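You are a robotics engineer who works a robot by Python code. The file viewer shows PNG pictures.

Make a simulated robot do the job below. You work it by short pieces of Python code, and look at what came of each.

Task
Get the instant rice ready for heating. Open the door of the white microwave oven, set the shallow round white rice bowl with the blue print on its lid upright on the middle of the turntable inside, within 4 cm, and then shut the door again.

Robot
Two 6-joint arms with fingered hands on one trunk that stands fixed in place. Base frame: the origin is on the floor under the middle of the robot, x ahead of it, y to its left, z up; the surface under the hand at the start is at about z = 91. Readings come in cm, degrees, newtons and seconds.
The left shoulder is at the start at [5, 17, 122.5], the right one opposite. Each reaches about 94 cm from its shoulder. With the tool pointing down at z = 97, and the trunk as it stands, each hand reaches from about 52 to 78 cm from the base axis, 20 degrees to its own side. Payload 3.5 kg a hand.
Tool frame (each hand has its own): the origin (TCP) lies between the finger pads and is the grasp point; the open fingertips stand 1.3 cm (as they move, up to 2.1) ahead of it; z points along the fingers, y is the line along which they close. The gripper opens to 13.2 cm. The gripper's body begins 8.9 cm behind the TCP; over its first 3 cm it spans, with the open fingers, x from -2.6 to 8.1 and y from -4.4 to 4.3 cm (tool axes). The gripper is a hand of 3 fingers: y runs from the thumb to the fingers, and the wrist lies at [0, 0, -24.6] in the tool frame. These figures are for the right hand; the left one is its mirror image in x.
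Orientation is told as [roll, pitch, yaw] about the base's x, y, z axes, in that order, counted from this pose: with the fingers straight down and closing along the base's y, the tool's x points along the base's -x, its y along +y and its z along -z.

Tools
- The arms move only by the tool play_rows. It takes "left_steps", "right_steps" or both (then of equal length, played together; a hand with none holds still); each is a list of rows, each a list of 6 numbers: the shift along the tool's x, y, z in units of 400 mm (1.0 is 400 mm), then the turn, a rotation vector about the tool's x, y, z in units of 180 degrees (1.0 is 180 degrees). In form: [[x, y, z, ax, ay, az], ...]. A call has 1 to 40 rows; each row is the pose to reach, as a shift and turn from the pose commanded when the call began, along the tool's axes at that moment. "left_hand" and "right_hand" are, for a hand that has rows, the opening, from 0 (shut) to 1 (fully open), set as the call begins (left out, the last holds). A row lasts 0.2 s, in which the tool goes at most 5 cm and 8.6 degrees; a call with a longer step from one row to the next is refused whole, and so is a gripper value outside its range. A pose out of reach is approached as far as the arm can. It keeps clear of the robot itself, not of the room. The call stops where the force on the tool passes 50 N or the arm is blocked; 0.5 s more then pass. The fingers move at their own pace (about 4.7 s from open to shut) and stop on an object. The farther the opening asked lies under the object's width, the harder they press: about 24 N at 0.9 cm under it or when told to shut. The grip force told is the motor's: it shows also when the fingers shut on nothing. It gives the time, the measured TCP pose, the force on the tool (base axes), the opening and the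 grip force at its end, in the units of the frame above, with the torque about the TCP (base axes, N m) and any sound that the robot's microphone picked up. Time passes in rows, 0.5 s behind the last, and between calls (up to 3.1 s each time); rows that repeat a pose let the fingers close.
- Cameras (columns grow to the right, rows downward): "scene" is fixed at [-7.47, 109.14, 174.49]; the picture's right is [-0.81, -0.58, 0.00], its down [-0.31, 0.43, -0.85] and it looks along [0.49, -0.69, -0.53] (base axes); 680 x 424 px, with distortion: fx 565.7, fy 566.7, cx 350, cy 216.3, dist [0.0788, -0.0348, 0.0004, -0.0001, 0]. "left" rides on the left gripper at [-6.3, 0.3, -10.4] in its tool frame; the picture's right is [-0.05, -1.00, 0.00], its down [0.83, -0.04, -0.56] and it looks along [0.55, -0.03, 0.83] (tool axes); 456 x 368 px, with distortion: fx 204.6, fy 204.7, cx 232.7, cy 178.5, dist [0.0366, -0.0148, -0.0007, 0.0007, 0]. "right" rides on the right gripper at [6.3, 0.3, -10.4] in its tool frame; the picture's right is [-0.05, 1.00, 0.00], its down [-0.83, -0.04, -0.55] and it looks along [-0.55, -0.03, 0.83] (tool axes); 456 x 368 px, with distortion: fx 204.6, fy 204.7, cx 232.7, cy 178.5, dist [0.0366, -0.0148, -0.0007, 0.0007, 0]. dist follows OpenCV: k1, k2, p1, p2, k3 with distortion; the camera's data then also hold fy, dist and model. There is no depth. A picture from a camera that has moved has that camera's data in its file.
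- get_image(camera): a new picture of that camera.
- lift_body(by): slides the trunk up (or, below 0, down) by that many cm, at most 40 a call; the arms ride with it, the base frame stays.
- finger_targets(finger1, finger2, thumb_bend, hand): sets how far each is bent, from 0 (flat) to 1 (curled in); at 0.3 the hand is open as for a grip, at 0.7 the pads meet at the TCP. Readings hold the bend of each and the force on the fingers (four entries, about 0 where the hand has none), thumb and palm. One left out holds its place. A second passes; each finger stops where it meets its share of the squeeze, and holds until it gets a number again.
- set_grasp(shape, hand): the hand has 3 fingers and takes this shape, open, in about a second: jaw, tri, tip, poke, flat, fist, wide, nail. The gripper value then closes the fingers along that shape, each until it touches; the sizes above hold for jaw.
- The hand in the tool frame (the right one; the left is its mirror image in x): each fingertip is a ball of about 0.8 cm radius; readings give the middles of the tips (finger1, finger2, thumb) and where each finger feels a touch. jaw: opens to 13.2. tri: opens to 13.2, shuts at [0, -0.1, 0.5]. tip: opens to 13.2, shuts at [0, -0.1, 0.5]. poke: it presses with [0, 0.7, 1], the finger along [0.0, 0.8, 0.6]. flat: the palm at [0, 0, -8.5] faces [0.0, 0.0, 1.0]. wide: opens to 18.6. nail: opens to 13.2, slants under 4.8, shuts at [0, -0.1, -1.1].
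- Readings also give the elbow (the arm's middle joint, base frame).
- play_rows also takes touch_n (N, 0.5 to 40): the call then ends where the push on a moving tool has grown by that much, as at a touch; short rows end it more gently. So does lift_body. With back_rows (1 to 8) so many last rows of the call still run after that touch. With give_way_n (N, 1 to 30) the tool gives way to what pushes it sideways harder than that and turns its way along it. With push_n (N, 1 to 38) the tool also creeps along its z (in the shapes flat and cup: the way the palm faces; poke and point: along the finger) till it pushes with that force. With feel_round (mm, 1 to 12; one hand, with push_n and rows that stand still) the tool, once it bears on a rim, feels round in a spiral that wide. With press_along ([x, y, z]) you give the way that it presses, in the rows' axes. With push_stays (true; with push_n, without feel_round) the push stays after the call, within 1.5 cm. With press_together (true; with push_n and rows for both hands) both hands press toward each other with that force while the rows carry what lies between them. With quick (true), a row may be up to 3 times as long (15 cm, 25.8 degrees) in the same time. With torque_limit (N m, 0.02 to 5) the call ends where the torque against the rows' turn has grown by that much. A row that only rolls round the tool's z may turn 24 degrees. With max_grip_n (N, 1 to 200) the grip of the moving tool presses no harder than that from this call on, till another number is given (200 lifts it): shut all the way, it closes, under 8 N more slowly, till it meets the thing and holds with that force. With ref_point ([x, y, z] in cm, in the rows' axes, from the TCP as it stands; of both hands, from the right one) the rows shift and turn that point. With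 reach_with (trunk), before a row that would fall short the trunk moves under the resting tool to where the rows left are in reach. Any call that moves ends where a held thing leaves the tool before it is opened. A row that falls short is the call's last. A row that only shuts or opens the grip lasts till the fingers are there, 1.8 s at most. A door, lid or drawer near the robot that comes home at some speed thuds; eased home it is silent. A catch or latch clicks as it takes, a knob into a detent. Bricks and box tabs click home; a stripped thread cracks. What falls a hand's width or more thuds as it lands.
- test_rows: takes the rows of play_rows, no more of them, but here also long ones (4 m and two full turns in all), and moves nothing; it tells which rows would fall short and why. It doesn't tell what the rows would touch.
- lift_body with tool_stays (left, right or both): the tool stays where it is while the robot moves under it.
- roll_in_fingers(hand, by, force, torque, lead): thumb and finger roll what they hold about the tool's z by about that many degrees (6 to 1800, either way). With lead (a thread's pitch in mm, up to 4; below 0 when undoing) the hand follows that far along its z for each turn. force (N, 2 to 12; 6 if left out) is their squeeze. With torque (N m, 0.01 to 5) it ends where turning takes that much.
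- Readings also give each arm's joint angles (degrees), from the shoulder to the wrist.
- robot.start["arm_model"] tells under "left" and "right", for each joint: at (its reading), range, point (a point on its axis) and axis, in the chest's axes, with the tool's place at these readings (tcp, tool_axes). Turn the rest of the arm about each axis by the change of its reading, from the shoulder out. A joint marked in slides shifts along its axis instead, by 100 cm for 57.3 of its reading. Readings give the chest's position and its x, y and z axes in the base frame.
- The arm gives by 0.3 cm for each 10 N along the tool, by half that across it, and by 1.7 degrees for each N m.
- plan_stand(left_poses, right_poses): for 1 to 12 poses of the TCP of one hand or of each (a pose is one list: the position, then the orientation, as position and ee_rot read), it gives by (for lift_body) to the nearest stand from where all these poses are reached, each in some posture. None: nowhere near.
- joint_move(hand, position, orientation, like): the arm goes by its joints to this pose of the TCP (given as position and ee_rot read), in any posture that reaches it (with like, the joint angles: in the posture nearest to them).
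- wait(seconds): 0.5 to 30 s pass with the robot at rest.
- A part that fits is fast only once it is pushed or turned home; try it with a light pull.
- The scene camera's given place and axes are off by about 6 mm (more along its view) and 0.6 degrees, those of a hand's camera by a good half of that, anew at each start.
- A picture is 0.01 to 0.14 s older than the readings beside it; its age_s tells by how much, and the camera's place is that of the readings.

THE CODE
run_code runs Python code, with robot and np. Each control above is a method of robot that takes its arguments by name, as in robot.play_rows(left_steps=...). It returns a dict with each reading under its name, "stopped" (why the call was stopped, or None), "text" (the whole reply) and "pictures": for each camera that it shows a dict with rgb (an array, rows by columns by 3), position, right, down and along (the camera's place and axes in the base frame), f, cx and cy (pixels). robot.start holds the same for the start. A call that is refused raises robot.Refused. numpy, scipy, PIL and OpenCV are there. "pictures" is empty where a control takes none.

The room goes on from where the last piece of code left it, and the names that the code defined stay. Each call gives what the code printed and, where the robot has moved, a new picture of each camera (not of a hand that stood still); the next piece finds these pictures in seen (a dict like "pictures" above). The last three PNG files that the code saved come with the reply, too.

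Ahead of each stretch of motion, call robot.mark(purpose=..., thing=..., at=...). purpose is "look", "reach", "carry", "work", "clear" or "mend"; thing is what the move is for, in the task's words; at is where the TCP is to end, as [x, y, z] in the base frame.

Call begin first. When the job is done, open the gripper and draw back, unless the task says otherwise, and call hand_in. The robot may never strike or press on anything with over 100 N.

Request:
begin()

```text
The code runs in /workdir/runs/start0.
clock: 0.0
left_position: [45.35, 49.44, 121.83]
left_ee_rot: [0.1, -0.1, 0.1]
left_ft_force: [0.4, 0.3, 0.3]
left_ft_torque: [0.02, 0.0, 0.03]
left_gripper_width: 13.19
left_grip_force: 0.0
left_shape: jaw
left_bend: [0.3, 0.3, 0.3]
left_finger forces: [0.0, 0.1, 0.1, 0.0, 0.0, 0.0]
left_fingertips: [[-1.23, 7.4, 0.45], [1.2, 7.35, 0.54], [0.02, -7.49, 0.49]]
left_joint angles: [38.6, 114.9, 0.0, 8.6, 0.0, -114.9, 51.4]
left_elbow: [38.37, 43.77, 142.32]
right_position: [62.47, 3.46, 114.76]
right_ee_rot: [-0.1, -0.1, 0.0]
right_ft_force: [0.3, -0.1, -0.1]
right_ft_torque: [0.02, 0.01, 0.0]
right_gripper_width: 13.17
right_grip_force: 0.1
right_shape: jaw
right_bend: [0.3, 0.3, 0.3]
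right_finger forces: [0.0, 0.0, 0.1, 0.0, 0.0, 0.1]
right_fingertips: [[1.19, 7.34, 0.5], [-1.24, 7.26, 0.55], [0.0, -7.52, 0.34]]
right_joint angles: [-19.6, 105.6, 0.0, 12.2, 0.0, -105.5, -70.5]
right_elbow: [53.05, 0.33, 136.66]
trunk travel left (down, up): [-71.0, 0.0]
chest position: [-0.03, 0.17, 122.4]
chest axes: [[1.0, 0.0004, -0.0001], [-0.0004, 1.0, -0.0006], [0.0001, 0.0006, 1.0]]
at 0 s; pictures: scene, right, left
```

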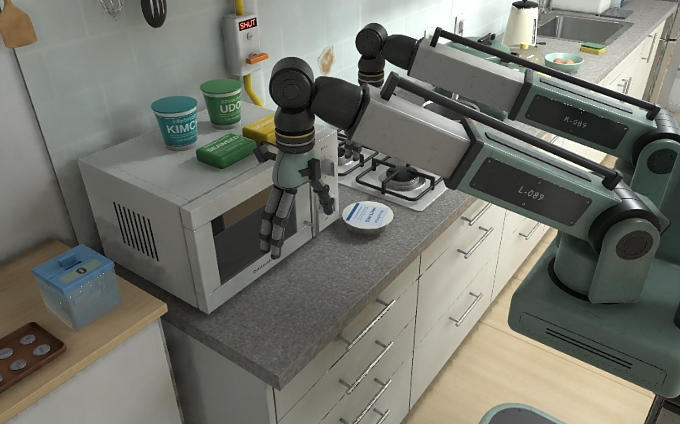

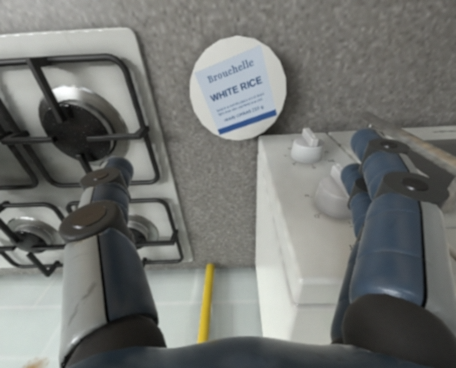

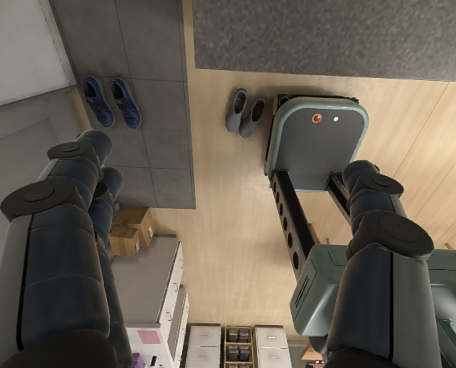

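```python
import cv2, json
from PIL import Image
print(robot.start.keys())
print(robot.start['arm_model'])
for k,v in robot.start['pictures'].items():
    print(k,{a:b for a,b in v.items() if a!='rgb'})
P0=robot.start['pictures']
def up(p,name,box=None,s=3):
    im=Image.fromarray(p['rgb'] if isinstance(p,dict) else p)
    if box: im=im.crop(box)
    im=im.resize((im.width*s,im.height*s),Image.BICUBIC); im.save(name)
up(P0['scene'],'a.png',(60,60,420,330),4)
up(P0['right'],'b.png',None,3)
up(P0['scene'],'c.png',(270,120,410,260),8)
```

```text
dict_keys(['stopped', 'text', 'clock', 'left_position', 'left_ee_rot', 'left_ft_force', 'left_ft_torque', 'left_gripper_width', 'left_grip_force', 'left_shape', 'left_bend', 'left_finger forces', 'left_fingertips', 'left_joint angles', 'left_elbow', 'right_position', 'right_ee_rot', 'right_ft_force', 'right_ft_torque', 'right_gripper_width', 'right_grip_force', 'right_shape', 'right_bend', 'right_finger forces', 'right_fingertips', 'right_joint angles', 'right_elbow', 'trunk travel left (down, up)', 'chest position', 'chest axes', 'pictures', 'arm_model'])
{'left': {'at': [38.64, 114.94, 0.01, 8.58, -0.04, -114.92, 51.37], 'range': [[-107.0, 107.0], [38.0, 138.0], [0.0, 0.0], [0.0, 16.0], [-164.0, 164.0], [-115.0, 115.0], [-172.0, 172.0]], 'point': [[4.99, 16.93, -12.92], [4.99, 16.93, 0.08], [26.23, 33.9, 12.74], [38.25, 43.5, 19.91], [38.25, 43.5, 19.91], [45.34, 49.16, 24.13], [45.34, 49.17, 17.63]], 'axis': [[-0.0001, -0.0006, 1.0], [0.6244, -0.7811, -0.0004], [0.0, 0.0, 0.0], [0.7083, 0.5659, 0.4221], [-0.7083, -0.5659, -0.4221], [0.6246, -0.781, -0.001], [0.0, -0.0013, 1.0]], 'slides': [False, False, False, True, False, False, False], 'tcp': [45.33, 49.19, -0.51], 'tool_axes': [[-1.0, -0.0004, 0.0], [-0.0004, 1.0, 0.0013], [0.0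, 0.0013, -1.0]]}, 'right': {'at': [-19.55, 105.56, 0.0, 12.18, -0.05, -105.5, -70.54], 'range': [[-107.0, 107.0], [38.0, 138.0], [0.0, 0.0], [0.0, 16.0], [-164.0, 164.0], [-115.0, 115.0], [-172.0, 172.0]], 'point': [[4.99, -17.07, -12.94], [4.99, -17.07, 0.06], [32.22, -7.41, 8.12], [53.33, 0.09, 14.37], [53.33, 0.09, 14.37], [62.41, 3.31, 17.05], [62.42, 3.31, 10.55]], 'axis': [[0.0001, 0.0006, -1.0], [0.3347, -0.9423, -0.0005], [0.0, 0.0, 0.0], [0.9077, 0.3222, 0.2686], [0.9077, 0.3222, 0.2686], [0.3345, -0.9424, 0.0002], [0.0015, 0.0003, -1.0]], 'slides': [False, False, False, True, False, False, False], 'tcp': [62.44, 3.32, -7.58], 'tool_axes': [[-1.0, -0.0013, -0.0015], [-0.0013, 1.0, 0.0003], [0.0015, 0.0003, -1.0]]}}
scene {'position': array([ -7.47, 109.14, 174.49]), 'right': array([-0.8135, -0.5815,  0.    ]), 'down': array([-0.3072,  0.4297, -0.8491]), 'along': array([ 0.4938, -0.6908, -0.5282]), 'f': 565.7, 'cx': 350.0, 'cy': 216.3, 'fy': 566.7, 'dist': array([ 0.0788, -0.0348,  0.0004, -0.0001,  0.    ]), 'model': 'radial', 'age_s': 0.078}
right {'position': array([ 56.31,   3.85, 125.25]), 'right': array([ 0.0505,  0.9987, -0.0017]), 'down': array([ 0.8306, -0.0411,  0.5555]), 'along': array([ 0.5546, -0.0295, -0.8316]), 'f': 204.6, 'cx': 232.7, 'cy': 178.5, 'fy': 204.7, 'dist': array([ 0.0366, -0.0148, -0.0007,  0.0007,  0.    ]), 'model': 'radial', 'age_s': 0.062}
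left {'position': array([ 51.6 ,  49.68, 132.08]), 'right': array([ 5.240e-02, -9.986e-01,  9.000e-04]), 'down': array([-0.8304, -0.0431,  0.5555]), 'along': array([-0.5547, -0.0299, -0.8315]), 'f': 204.6, 'cx': 232.7, 'cy': 178.5, 'fy': 204.7, 'dist': array([ 0.0366, -0.0148, -0.0007,  0.0007,  0.    ]), 'model': 'radial', 'age_s': 0.084}
at 0 s; pictures: a.png, b.png, c.png
```

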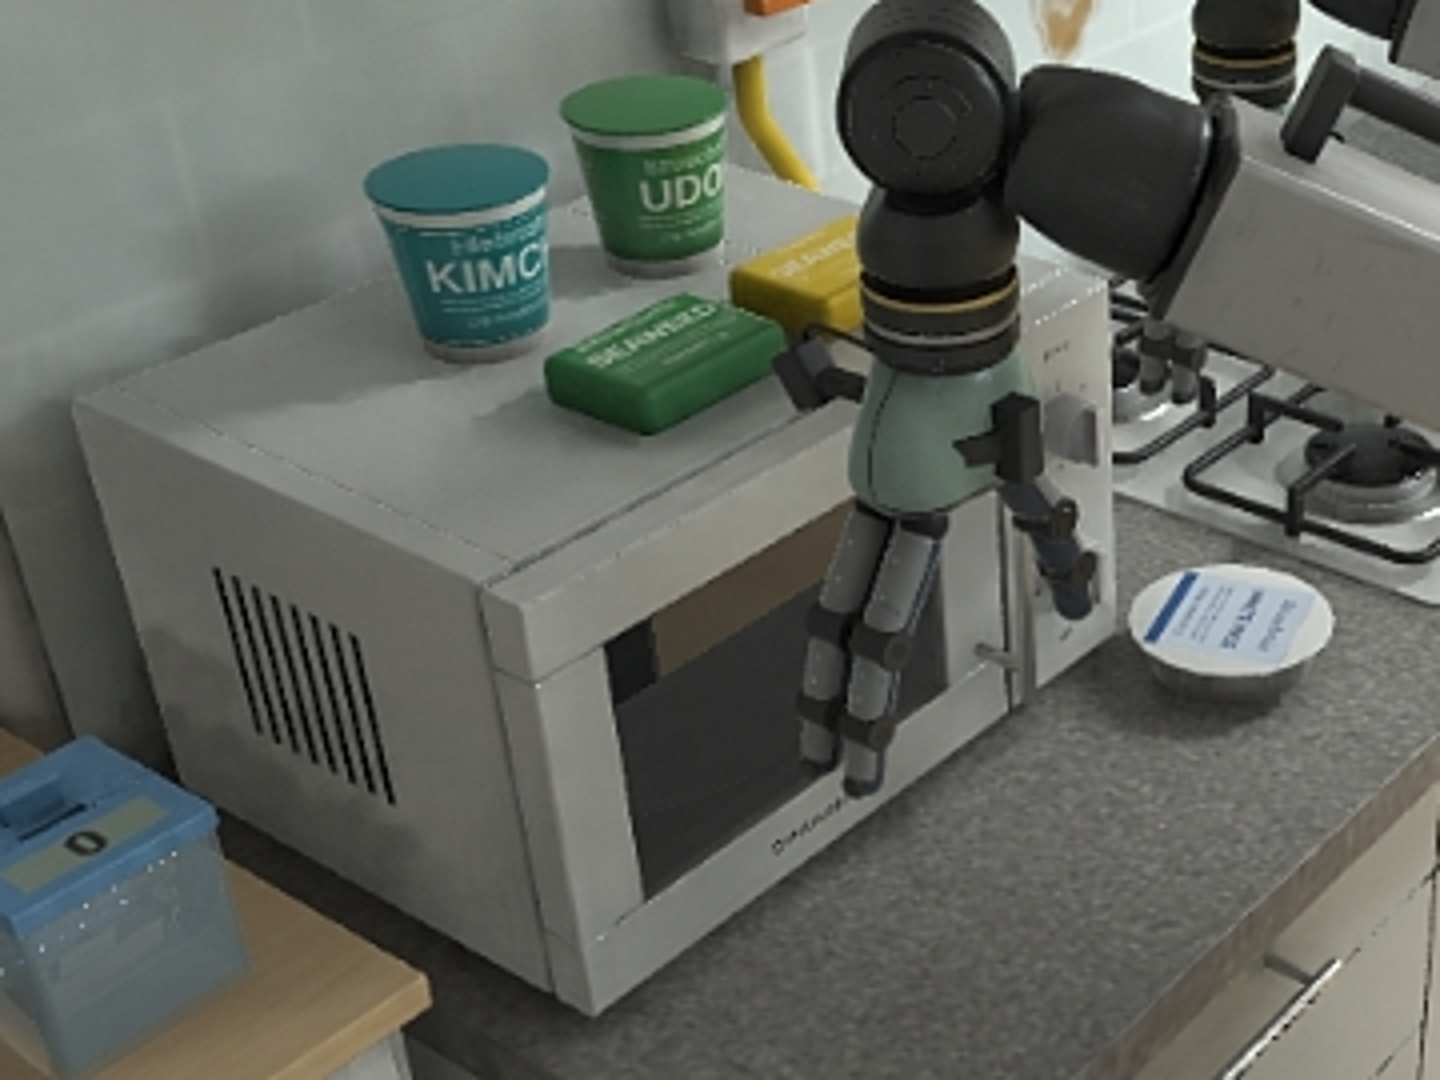

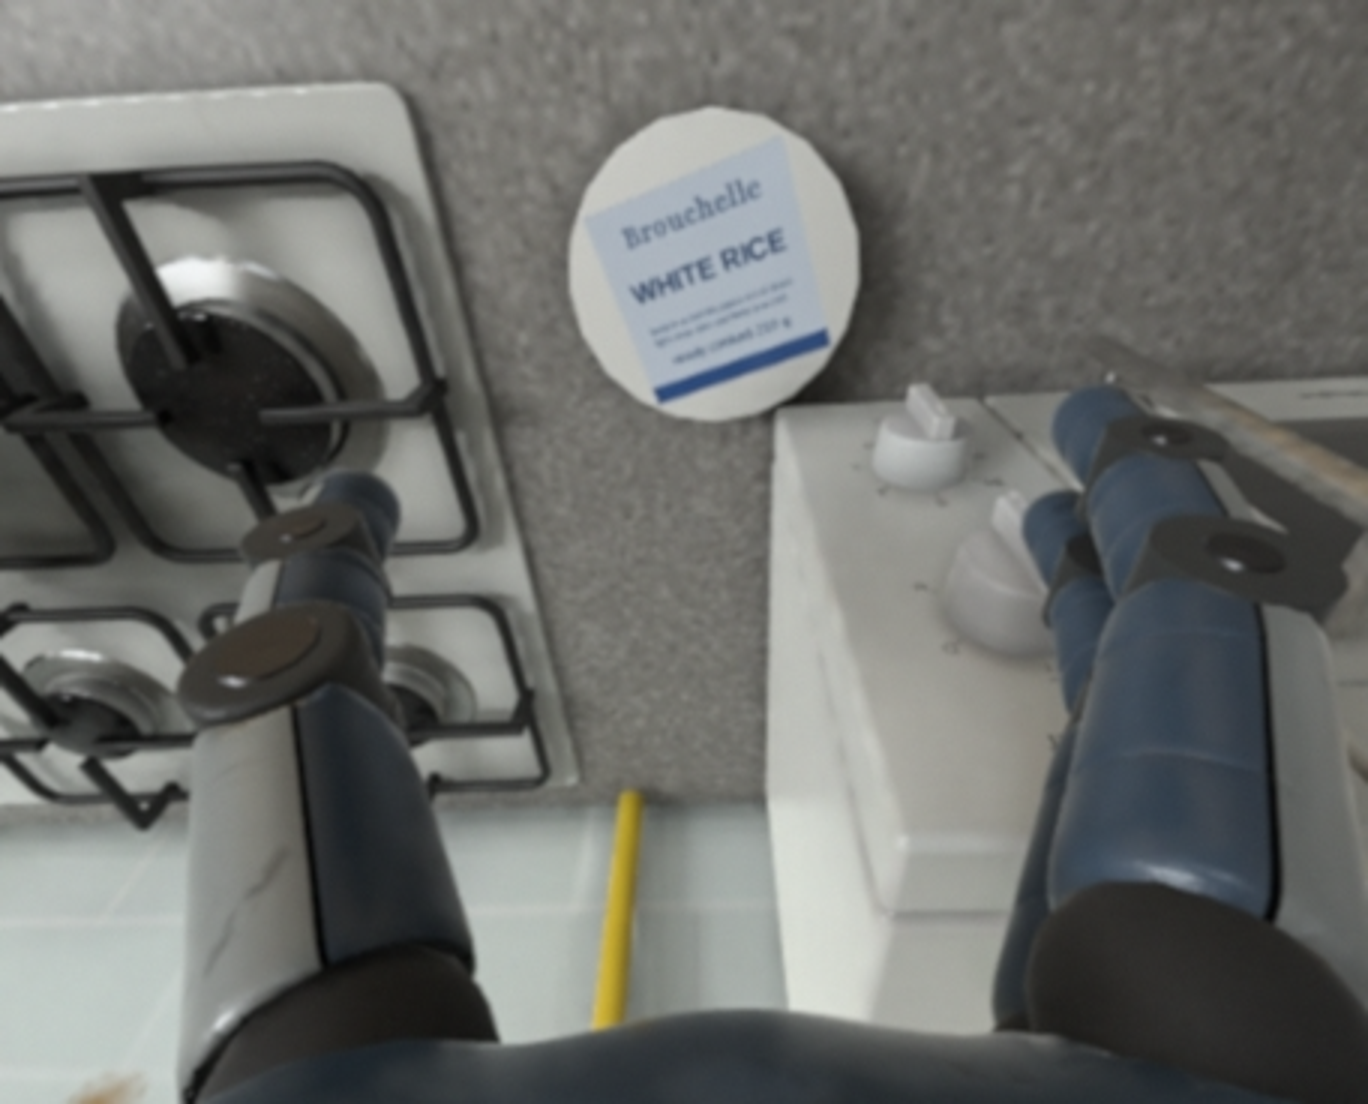

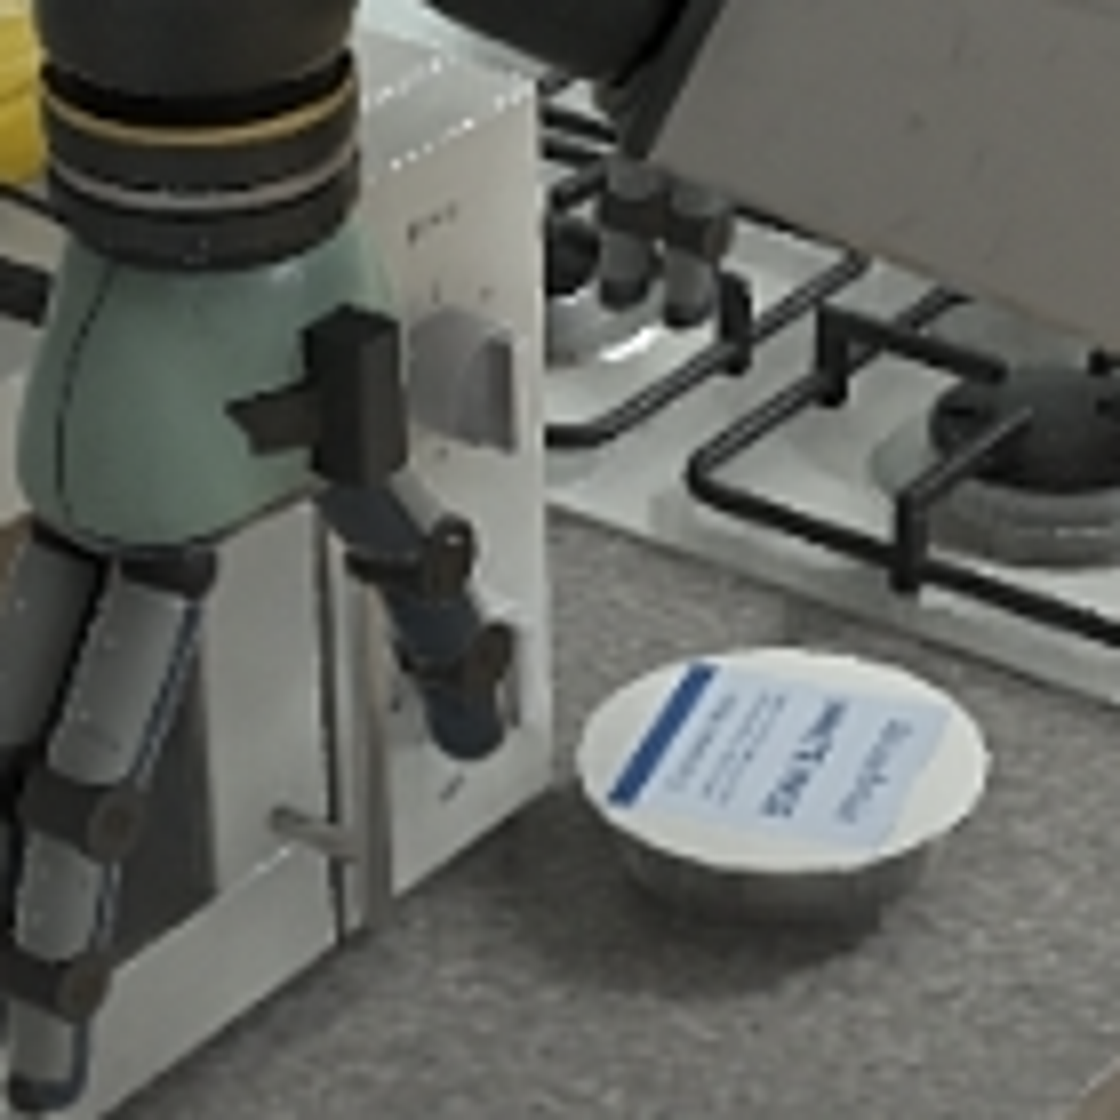

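```python
from scipy.spatial.transform import Rotation as Rot
from scipy.optimize import least_squares
np.set_printoptions(precision=2,suppress=True,linewidth=160)
def KD(p): return np.array([[p['f'],0,p['cx']],[0,p.get('fy',p['f']),p['cy']],[0,0,1.]]),np.array(p['dist'],float)
def ray(p,u,v):
    K,D=KD(p); x,y=cv2.undistortPoints(np.array([[[u,v]]],float),K,D)[0,0]
    d=x*np.array(p['right'])+y*np.array(p['down'])+np.array(p['along']); return np.array(p['position'],float),d/np.linalg.norm(d)
def hit(p,u,v,val,ax=2):
    o,d=ray(p,u,v); return o+d*(val-o[ax])/d[ax]
def proj(p,X):
    X=np.atleast_2d(np.array(X,float))-p['position']; C=np.stack([X@p['right'],X@p['down'],X@p['along']],1)
    K,D=KD(p); return cv2.projectPoints(C,np.zeros(3),np.zeros(3),K,D)[0][:,0]
def tri(*obs):
    A=np.zeros((3,3));b=np.zeros(3);rs=[ray(*o) for o in obs]
    for o,d in rs:
        M=np.eye(3)-np.outer(d,d);A+=M;b+=M@o
    X=np.linalg.solve(A,b); return X,[round(float(np.linalg.norm(np.cross(X-o,d))),2) for o,d in rs]
S=P0['scene'];R_=P0['right'];L_=P0['left']
a=lambda x,y:(60+(x+.5)/4-.5,60+(y+.5)/4-.5)
b=lambda x,y:((x+.5)/3-.5,(y+.5)/3-.5)
c=lambda x,y:(270+(x+.5)/8-.5,120+(y+.5)/8-.5)
print('label',tri((S,*c(697,662)),(R_,*b(659,405))),tri((S,*c(606,802)),(R_,*b(830,344))),tri((S,*c(950,709)),(R_,*b(585,217))),tri((S,*c(880,850)),(R_,*b(785,137))))
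print('mw top right front',tri((S,*c(535,82)),(R_,*b(903,840))))
print('mw bottom right front',tri((S,*c(553,785)),(R_,*b(778,408))))
print('door gap bottom',tri((S,*c(340,945)),(R_,*b(980,398))))
print('handle bottom',tri((S,*c(378,925)),(R_,*b(1095,345))))
for n,q in dict(fl_bot=a(594,1015),flgap=a(553,992),bl=a(180,785)).items(): print(n,hit(S,*q,92),hit(S,*q,91))
print('counter corner',hit(S,279,377,91),hit(S,475,199,91),hit(L_,195,68,91),hit(L_,455,80,91))
```

```text
label (array([67.34,  1.33, 97.28]), [0.03, 0.03]) (array([65.14,  9.45, 96.66]), [0.12, 0.12]) (array([59.1 , -1.09, 97.17]), [0.2, 0.2]) (array([56.75,  6.93, 96.75]), [0.3, 0.3])
mw top right front (array([ 68.99,   7.27, 118.98]), [0.87, 0.87])
mw bottom right front (array([68.86,  7.33, 94.86]), [0.12, 0.12])
door gap bottom (array([69.27, 18.02, 94.13]), [0.2, 0.2])
handle bottom (array([65.49, 20.75, 97.89]), [0.13, 0.13])
fl_bot [71.53 51.14 92.  ] [72.49 50.44 91.  ]
flgap [74.75 51.14 92.  ] [75.75 50.43 91.  ]
bl [107.94  51.15  92.  ] [109.34  50.44  91.  ]
counter corner [47.89 55.01 91.  ] [ 46.39 -29.12  91.  ] [47.2  56.07 91.  ] [47.46  9.47 91.  ]
at 0 s; pictures: none, as the robot has not moved
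```

```python
R0=np.diag([-1.,1,-1])
def Rm(rpy): return Rot.from_euler('xyz',rpy,degrees=True).as_matrix()@R0
def rpy(R): return Rot.from_matrix(R@R0.T).as_euler('xyz',degrees=True)
st=robot.start
def tips(r,h): return np.array(r[h+'_position'])+np.array(r[h+'_fingertips'])@Rm(r[h+'_ee_rot']).T
def view(p,name,box=None,s=4,pts=None,lines=None,grid=0):
    im=Image.fromarray(p['rgb'])
    if box is None: box=(0,0,im.width,im.height)
    im=im.crop(box); im=np.array(im.resize((im.width*s,im.height*s),Image.BICUBIC))
    f=lambda q:(int(round((q[0]-box[0]+.5)*s-.5)),int(round((q[1]-box[1]+.5)*s-.5)))
    if pts is not None:
        for q in proj(p,pts): cv2.drawMarker(im,f(q),(255,0,0),cv2.MARKER_CROSS,12,1)
    if lines is not None:
        for L in lines:
            L=np.array(L,float); L=np.concatenate([np.linspace(L[i],L[i+1],8) for i in range(len(L)-1)])
            C=L-p['position']; z=C@p['along']; ok=(z>1)&(np.hypot(C@p['right'],C@p['down'])<1.5*z)
            q=proj(p,L)
            for i in range(len(q)-1):
                if ok[i] and ok[i+1]: cv2.line(im,f(q[i]),f(q[i+1]),(255,0,0),1,cv2.LINE_AA)
    Image.fromarray(im).save(name)
T=np.concatenate([tips(st,'left'),tips(st,'right')]);print(T,proj(S,T))
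view(S,'a.png',(240,120,410,280),7,T)
view(R_,'b.png',None,3,T[3:])
view(L_,'c.png',None,3,T[:3])
```

```text
[[ 46.57  56.84 121.4 ]
 [ 44.14  56.79 121.3 ]
 [ 45.34  41.95 121.33]
 [ 61.28  10.8  114.25]
 [ 63.71  10.72 114.2 ]
 [ 62.47  -4.06 114.43]] [[265.46 253.88]
 [277.12 259.41]
 [328.1  216.55]
 [355.32 164.46]
 [347.17 161.83]
 [385.02 141.13]]
at 0 s; pictures: a.png, b.png, c.png
```

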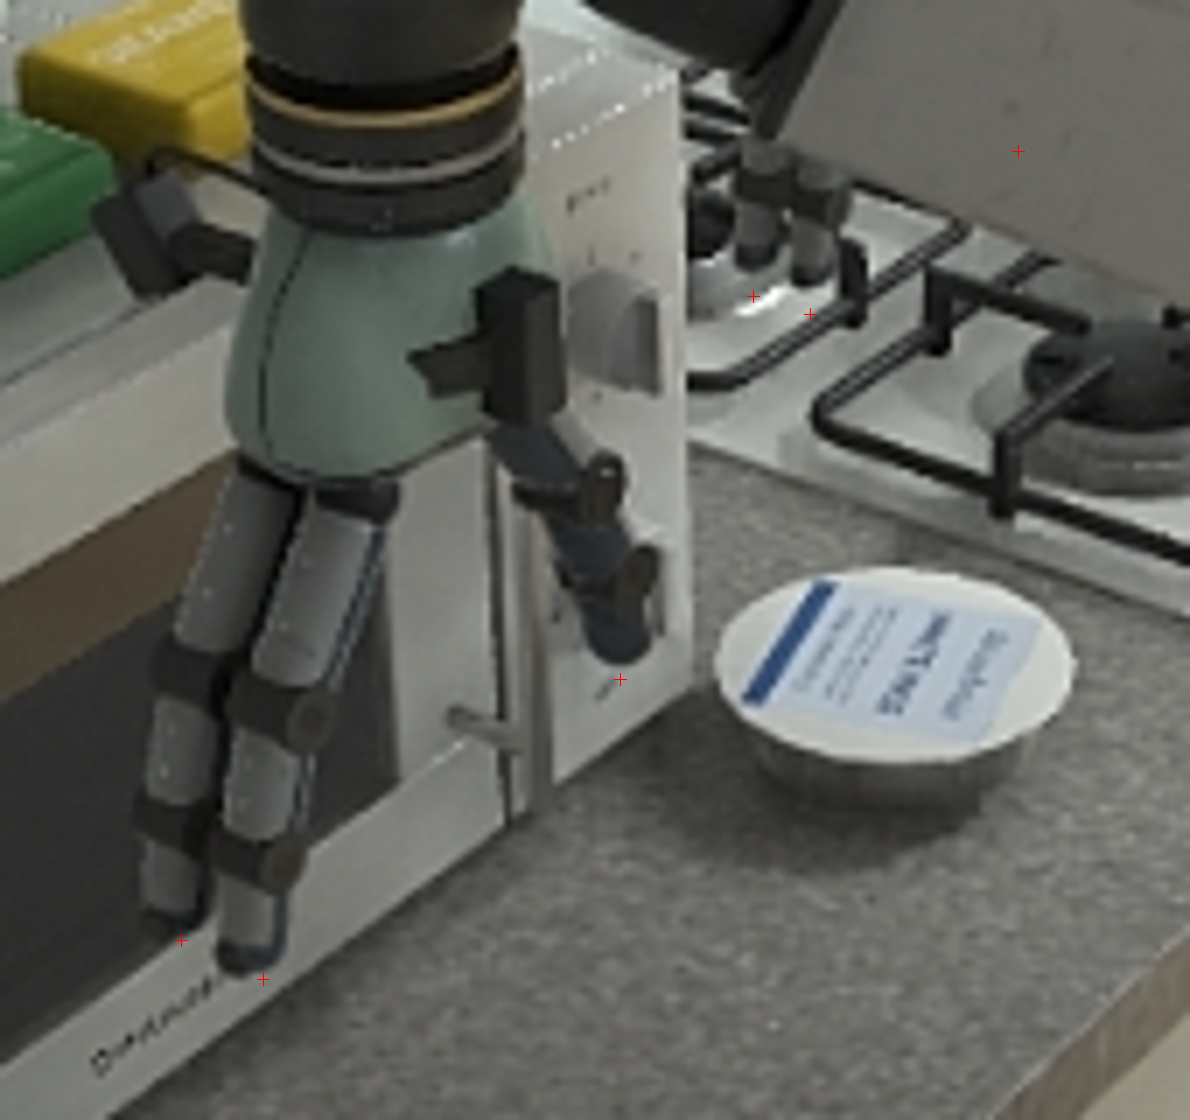

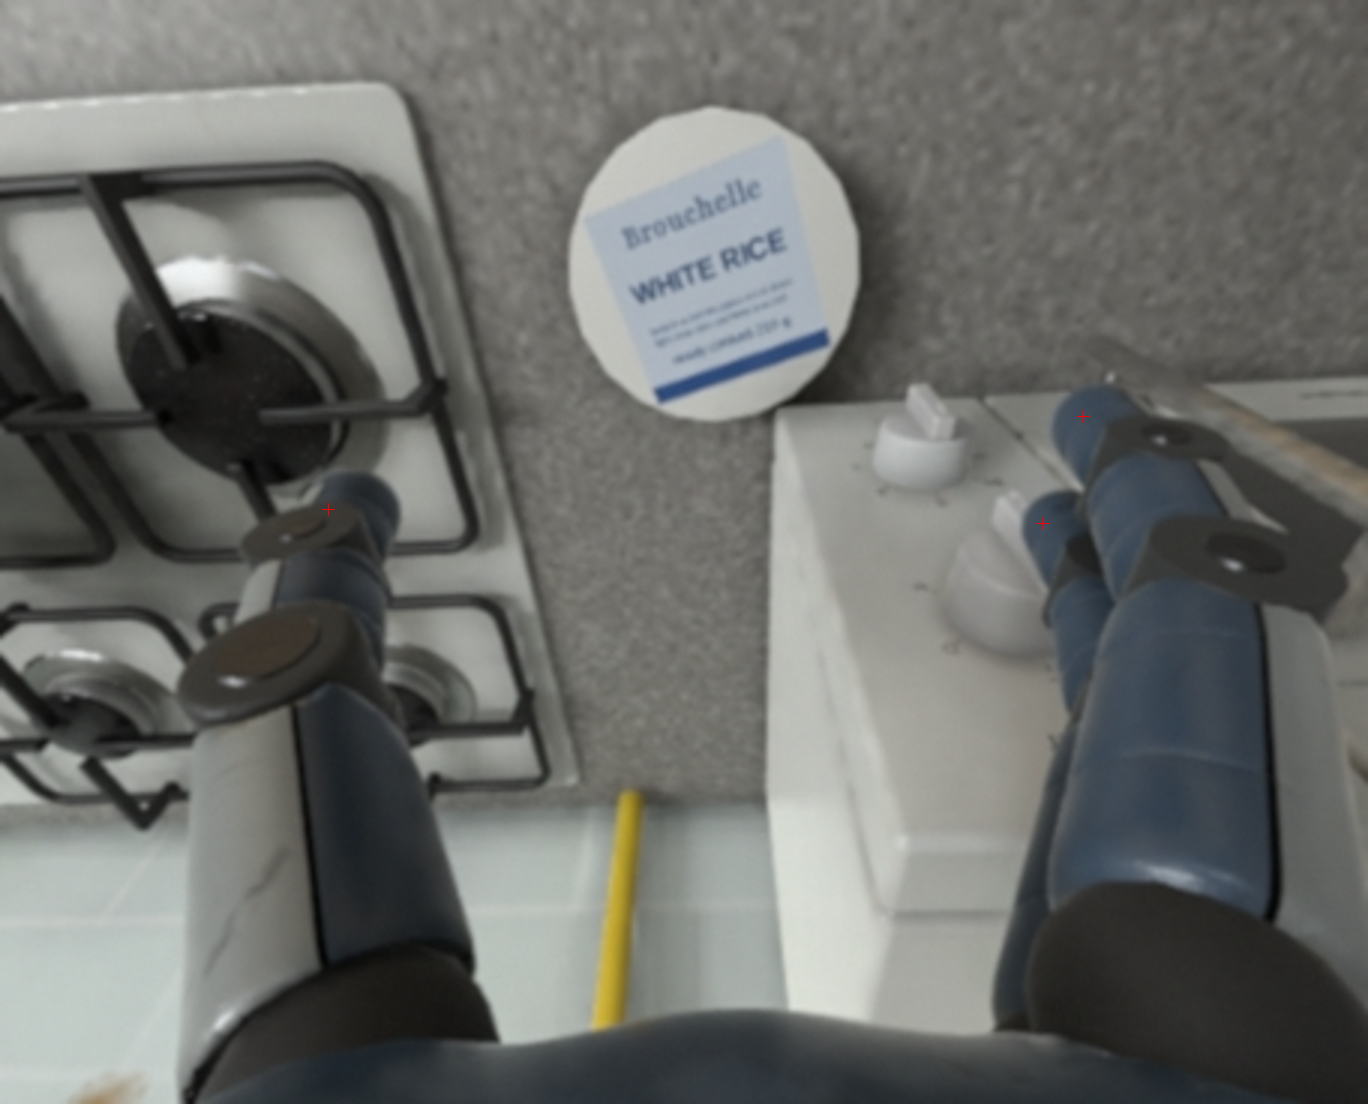

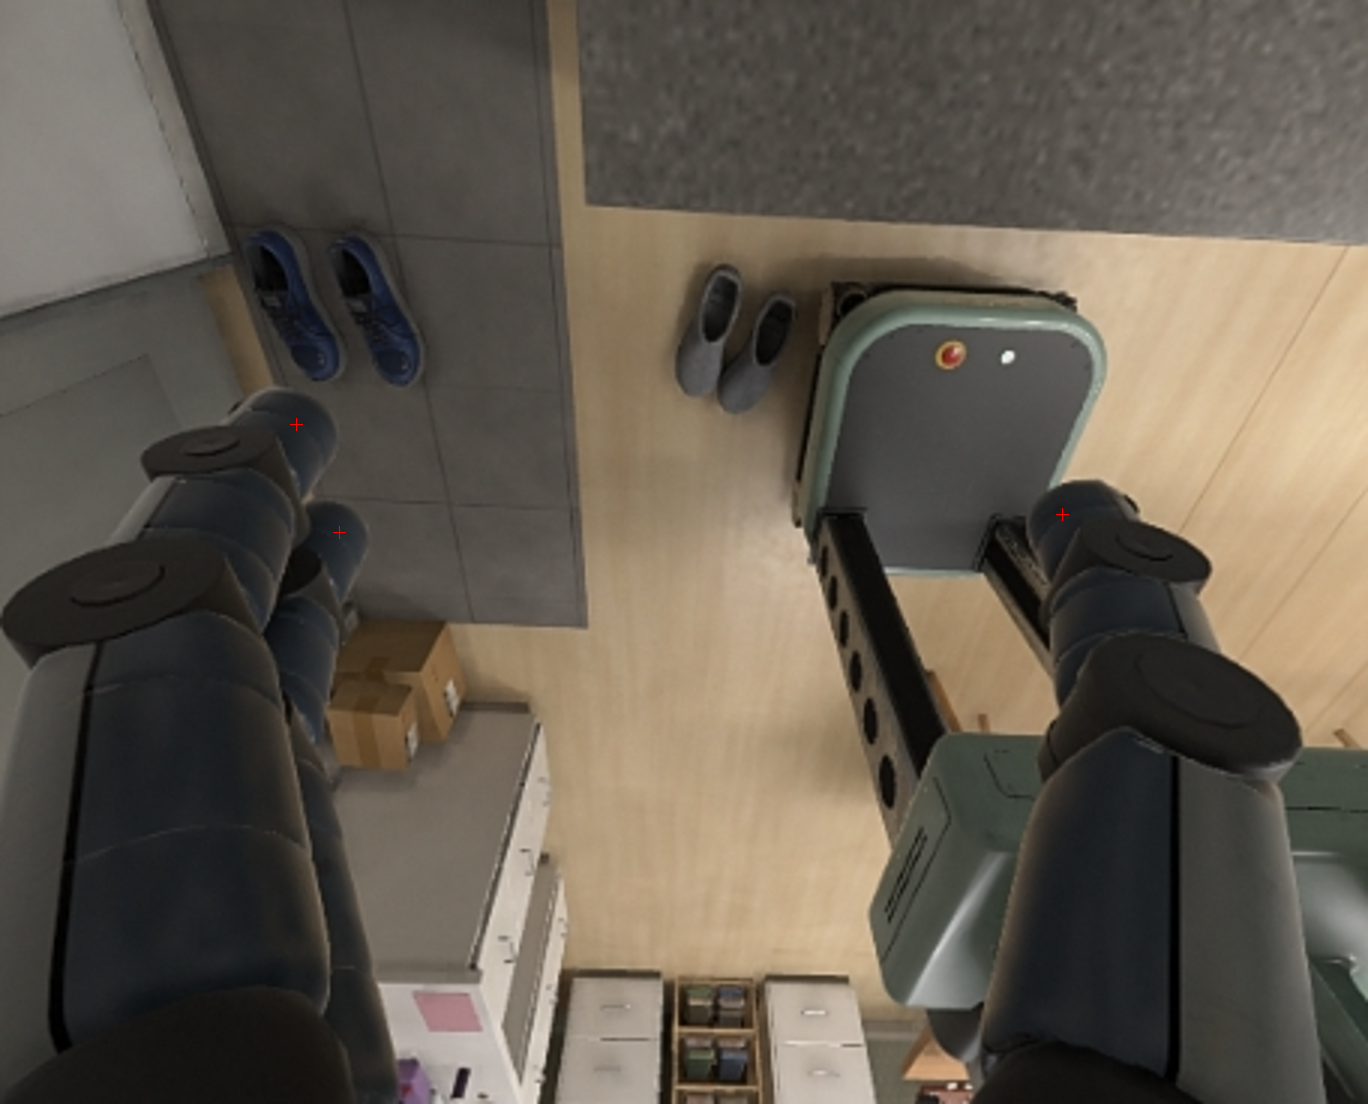

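```python
def corr(p,d):
    M=np.stack([p['right'],p['down'],p['along']],1); U,_,Vt=np.linalg.svd(M); M=U@Vt
    M2=M@Rot.from_rotvec(np.radians(d[:3])).as_matrix()
    q=dict(p); q['position']=np.array(p['position'])+M@d[3:6]; q['right'],q['down'],q['along']=M2.T; return q
z7=lambda x,y:(240+(x+.5)/7-.5,120+(y+.5)/7-.5)
known=[(T[0],z7(175,903)),(T[1],z7(250,942)),(T[2],z7(617,635)),(T[3],z7(811,264)),(T[4],z7(757,248))]
pairs=[(c(697,662),b(659,405)),(c(606,802),b(830,344)),(c(950,709),b(585,217)),(c(880,850),b(785,137)),(c(535,82),b(903,840)),(c(553,785),b(778,408)),(c(340,945),b(980,398))]
def res(x):
    s=corr(S,x[:6]);r=corr(R_,x[6:12]);l=corr(L_,x[12:18]);X=x[18:39].reshape(-1,3);cz,cx_,cy_=x[39:42]
    e=[x[:3]/.5,x[3:6]/[.5,.5,.9],x[6:9]/.3,x[9:12]/.3,x[12:15]/.3,x[15:18]/.3]
    for Y,u in known: e.append((proj(s,Y)[0]-u)/.7)
    for Y,(u,v) in zip(X,pairs): e+= [(proj(s,Y)[0]-u)/.7,(proj(r,Y)[0]-v)/1.]
    e.append((X[:4,2]-X[:4,2].mean())/.05); e.append((X[4,:2]-X[5,:2])/.15); e.append([(X[5,2]-X[6,2])/.1])
    e.append([(cz-91)/.5]); e.append((proj(s,[cx_,cy_,cz])[0]-(279,377))/1.); e.append((proj(l,[cx_,cy_,cz])[0]-(195,68))/1.)
    e.append([(hit(s,475,199,cz)[0]-cx_)/.4,(hit(l,455,81,cz)[0]-cx_)/.3])
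    return np.concatenate([np.ravel(k) for k in e])
x0=np.concatenate([np.zeros(18)]+[tri((S,*u),(R_,*v))[0] for u,v in pairs]+[[91,47,56]])
o=least_squares(res,x0);print(o.cost,o.x[:18].reshape(3,6),o.x[18:39].reshape(-1,3),o.x[39:],sep='\n')
dS,dR,dL=o.x[:18].reshape(3,6)
s=corr(S,dS);r=corr(R_,dR)
zb=o.x[18+17];zt=o.x[18+14]
for n,q in dict(fl_bot=a(594,1015),flgap=a(553,992),bl=a(180,785)).items(): print(n,hit(s,*q,zb))
for n,q in dict(fl_top=a(524,608),flgap=a(482,586),bl=a(75,402)).items(): print(n,hit(s,*q,zt))
zl=o.x[20]
print([hit(r,*b(*q),zl) for q in [(570,265),(860,262),(715,107),(715,421)]])
view(s,'a.png',(150,150,400,330),5)
view(s,'b.png',(330,0,680,240),4)
```

```text
13.73826506606975
[[-0.61 -0.27 -0.16  0.47 -0.01  1.28]
 [ 0.15  0.02 -0.06 -0.22  0.01 -0.28]
 [-0.17  0.06  0.09  0.12  0.2   0.13]]
[[ 68.05   0.89  94.94]
 [ 65.38   9.6   94.94]
 [ 59.33  -1.59  94.94]
 [ 56.77   7.04  94.94]
 [ 69.42   7.43 117.85]
 [ 69.4    7.36  92.76]
 [ 69.4   18.44  92.74]]
[90.83 46.79 55.84]
fl_bot [69.3  52.79 92.76]
flgap [72.4  52.82 92.76]
bl [104.35  53.14  92.76]
fl_top [ 69.17  52.79 117.85]
flgap [ 72.27  52.63 117.85]
bl [104.47  52.72 117.85]
[array([61.19, -2.61, 94.94]), array([61.73, 10.67, 94.94]), array([55.66,  4.24, 94.94]), array([69.11,  3.78, 94.94])]
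at 0 s; pictures: a.png, b.png
```

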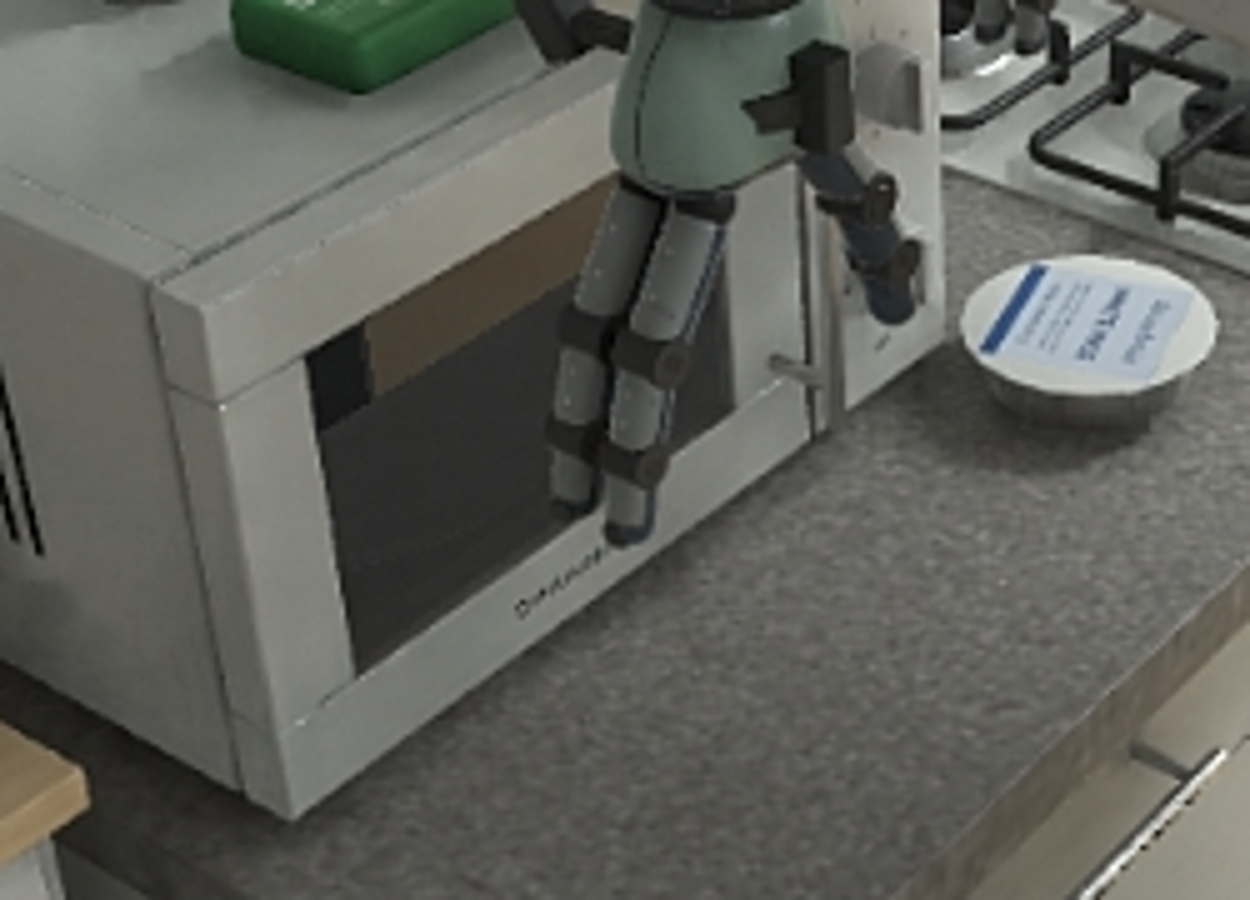

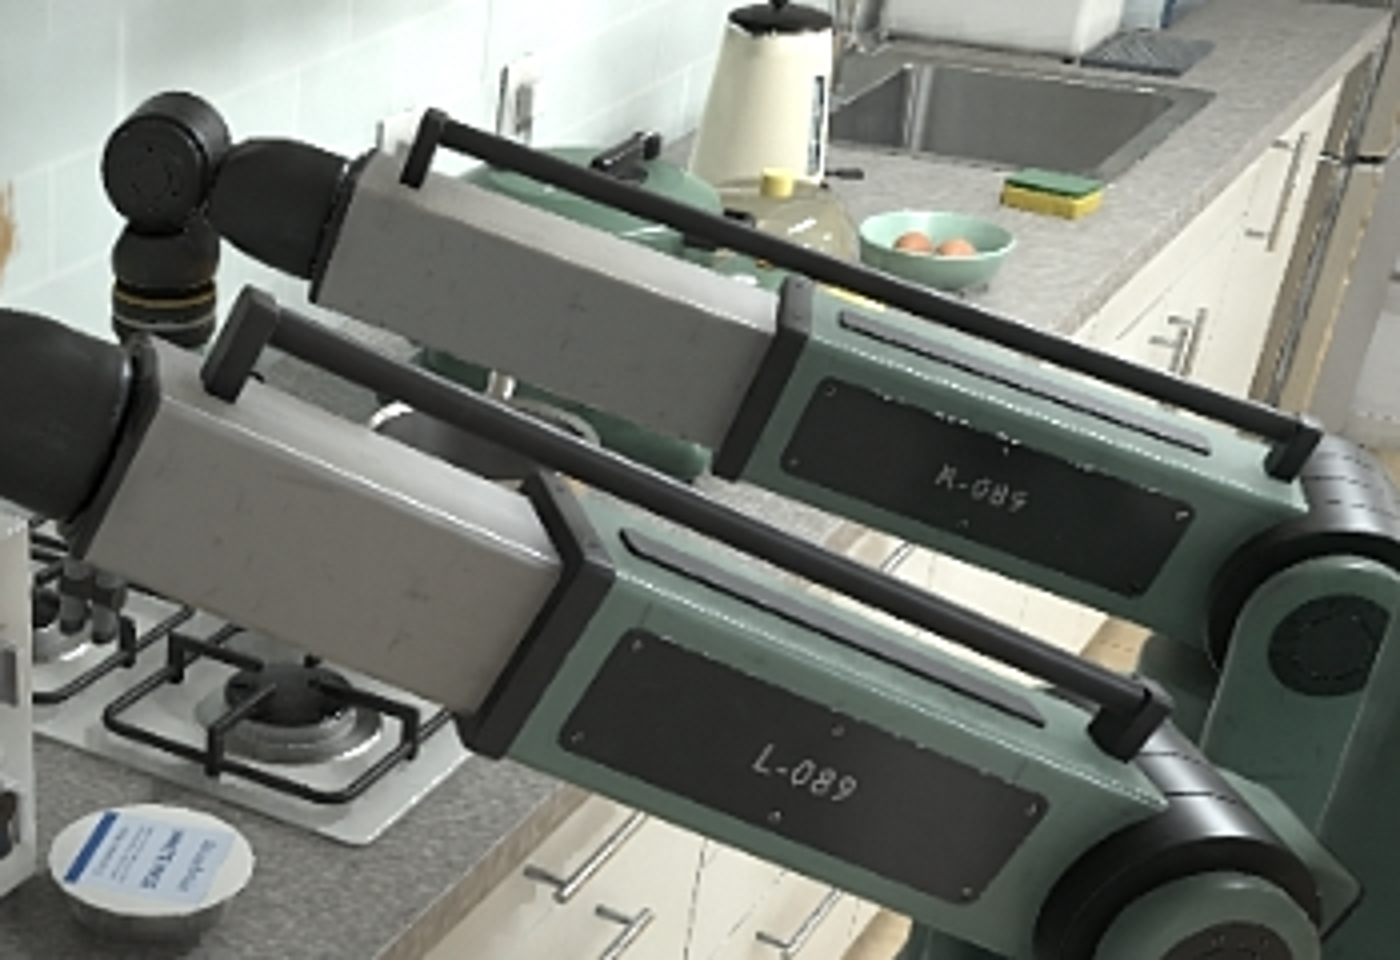

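```python
# average a few still pictures to cut grain
def avg(cam,n=6):
    ps=[robot.get_image(camera=cam)['pictures'][cam] for i in range(n)]
    p=dict(ps[-1]); p['rgb']=np.mean([q['rgb'].astype(float) for q in ps],0).round().astype(np.uint8); return p
Sa=avg('scene');Ra=avg('right')
s=corr(Sa,dS);r=corr(Ra,dR)
pb=hit(s,*c(278,820),69.35,0);print('post base',pb)
print('bar at post',hit(s,*c(372,850),pb[1],1),'bar bottom',hit(s,*c(377,925),pb[1],1))
print('bar from right cam',[hit(r,*b(*q),pb[1],1) for q in [(1098,348),(1250,432),(1360,495)]])
print('knobs',tri((s,*c(508,345)),(r,*b(1035,545))),hit(r,*b(920,385),12.9,1),hit(s,*c(512,445),12.9,1),hit(s,*c(520,720),12.9,1))
def circ(C,R,n=40): t=np.linspace(0,2*np.pi,n); return np.stack([C[0]+R*np.cos(t),C[1]+R*np.sin(t),C[2]+0*t],1)
view(s,'a.png',(330,190,410,250),14,lines=[circ([62.4,4,94.94],6.75),circ([62.4,4,90.9],5)])
view(s,'b.png',(240,100,350,270),7,pts=[L_['position'],[45.35,49.44,146.4],[45.35,49.44,135.6],[45.35,49.44,130.7],[40,49.44,132]])
g=dict(s);g['rgb']=(255*(s['rgb']/255.)**.55).astype(np.uint8)
view(g,'c.png',(200,170,410,300),6)
```

```text
post base [69.35 21.07 98.72]
bar at post [65.68 21.07 99.05] bar bottom [65.6  21.07 96.37]
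bar from right cam [array([65.48, 21.07, 97.43]), array([ 65.48,  21.07, 106.6 ]), array([ 65.52,  21.07, 110.65])]
knobs (array([ 66.51,  12.4 , 111.74]), [0.44, 0.44]) [66.2  12.9  98.91] [ 66.43  12.9  108.96] [66.31 12.9  99.29]
at 0 s; pictures: a.png, b.png, c.png
```

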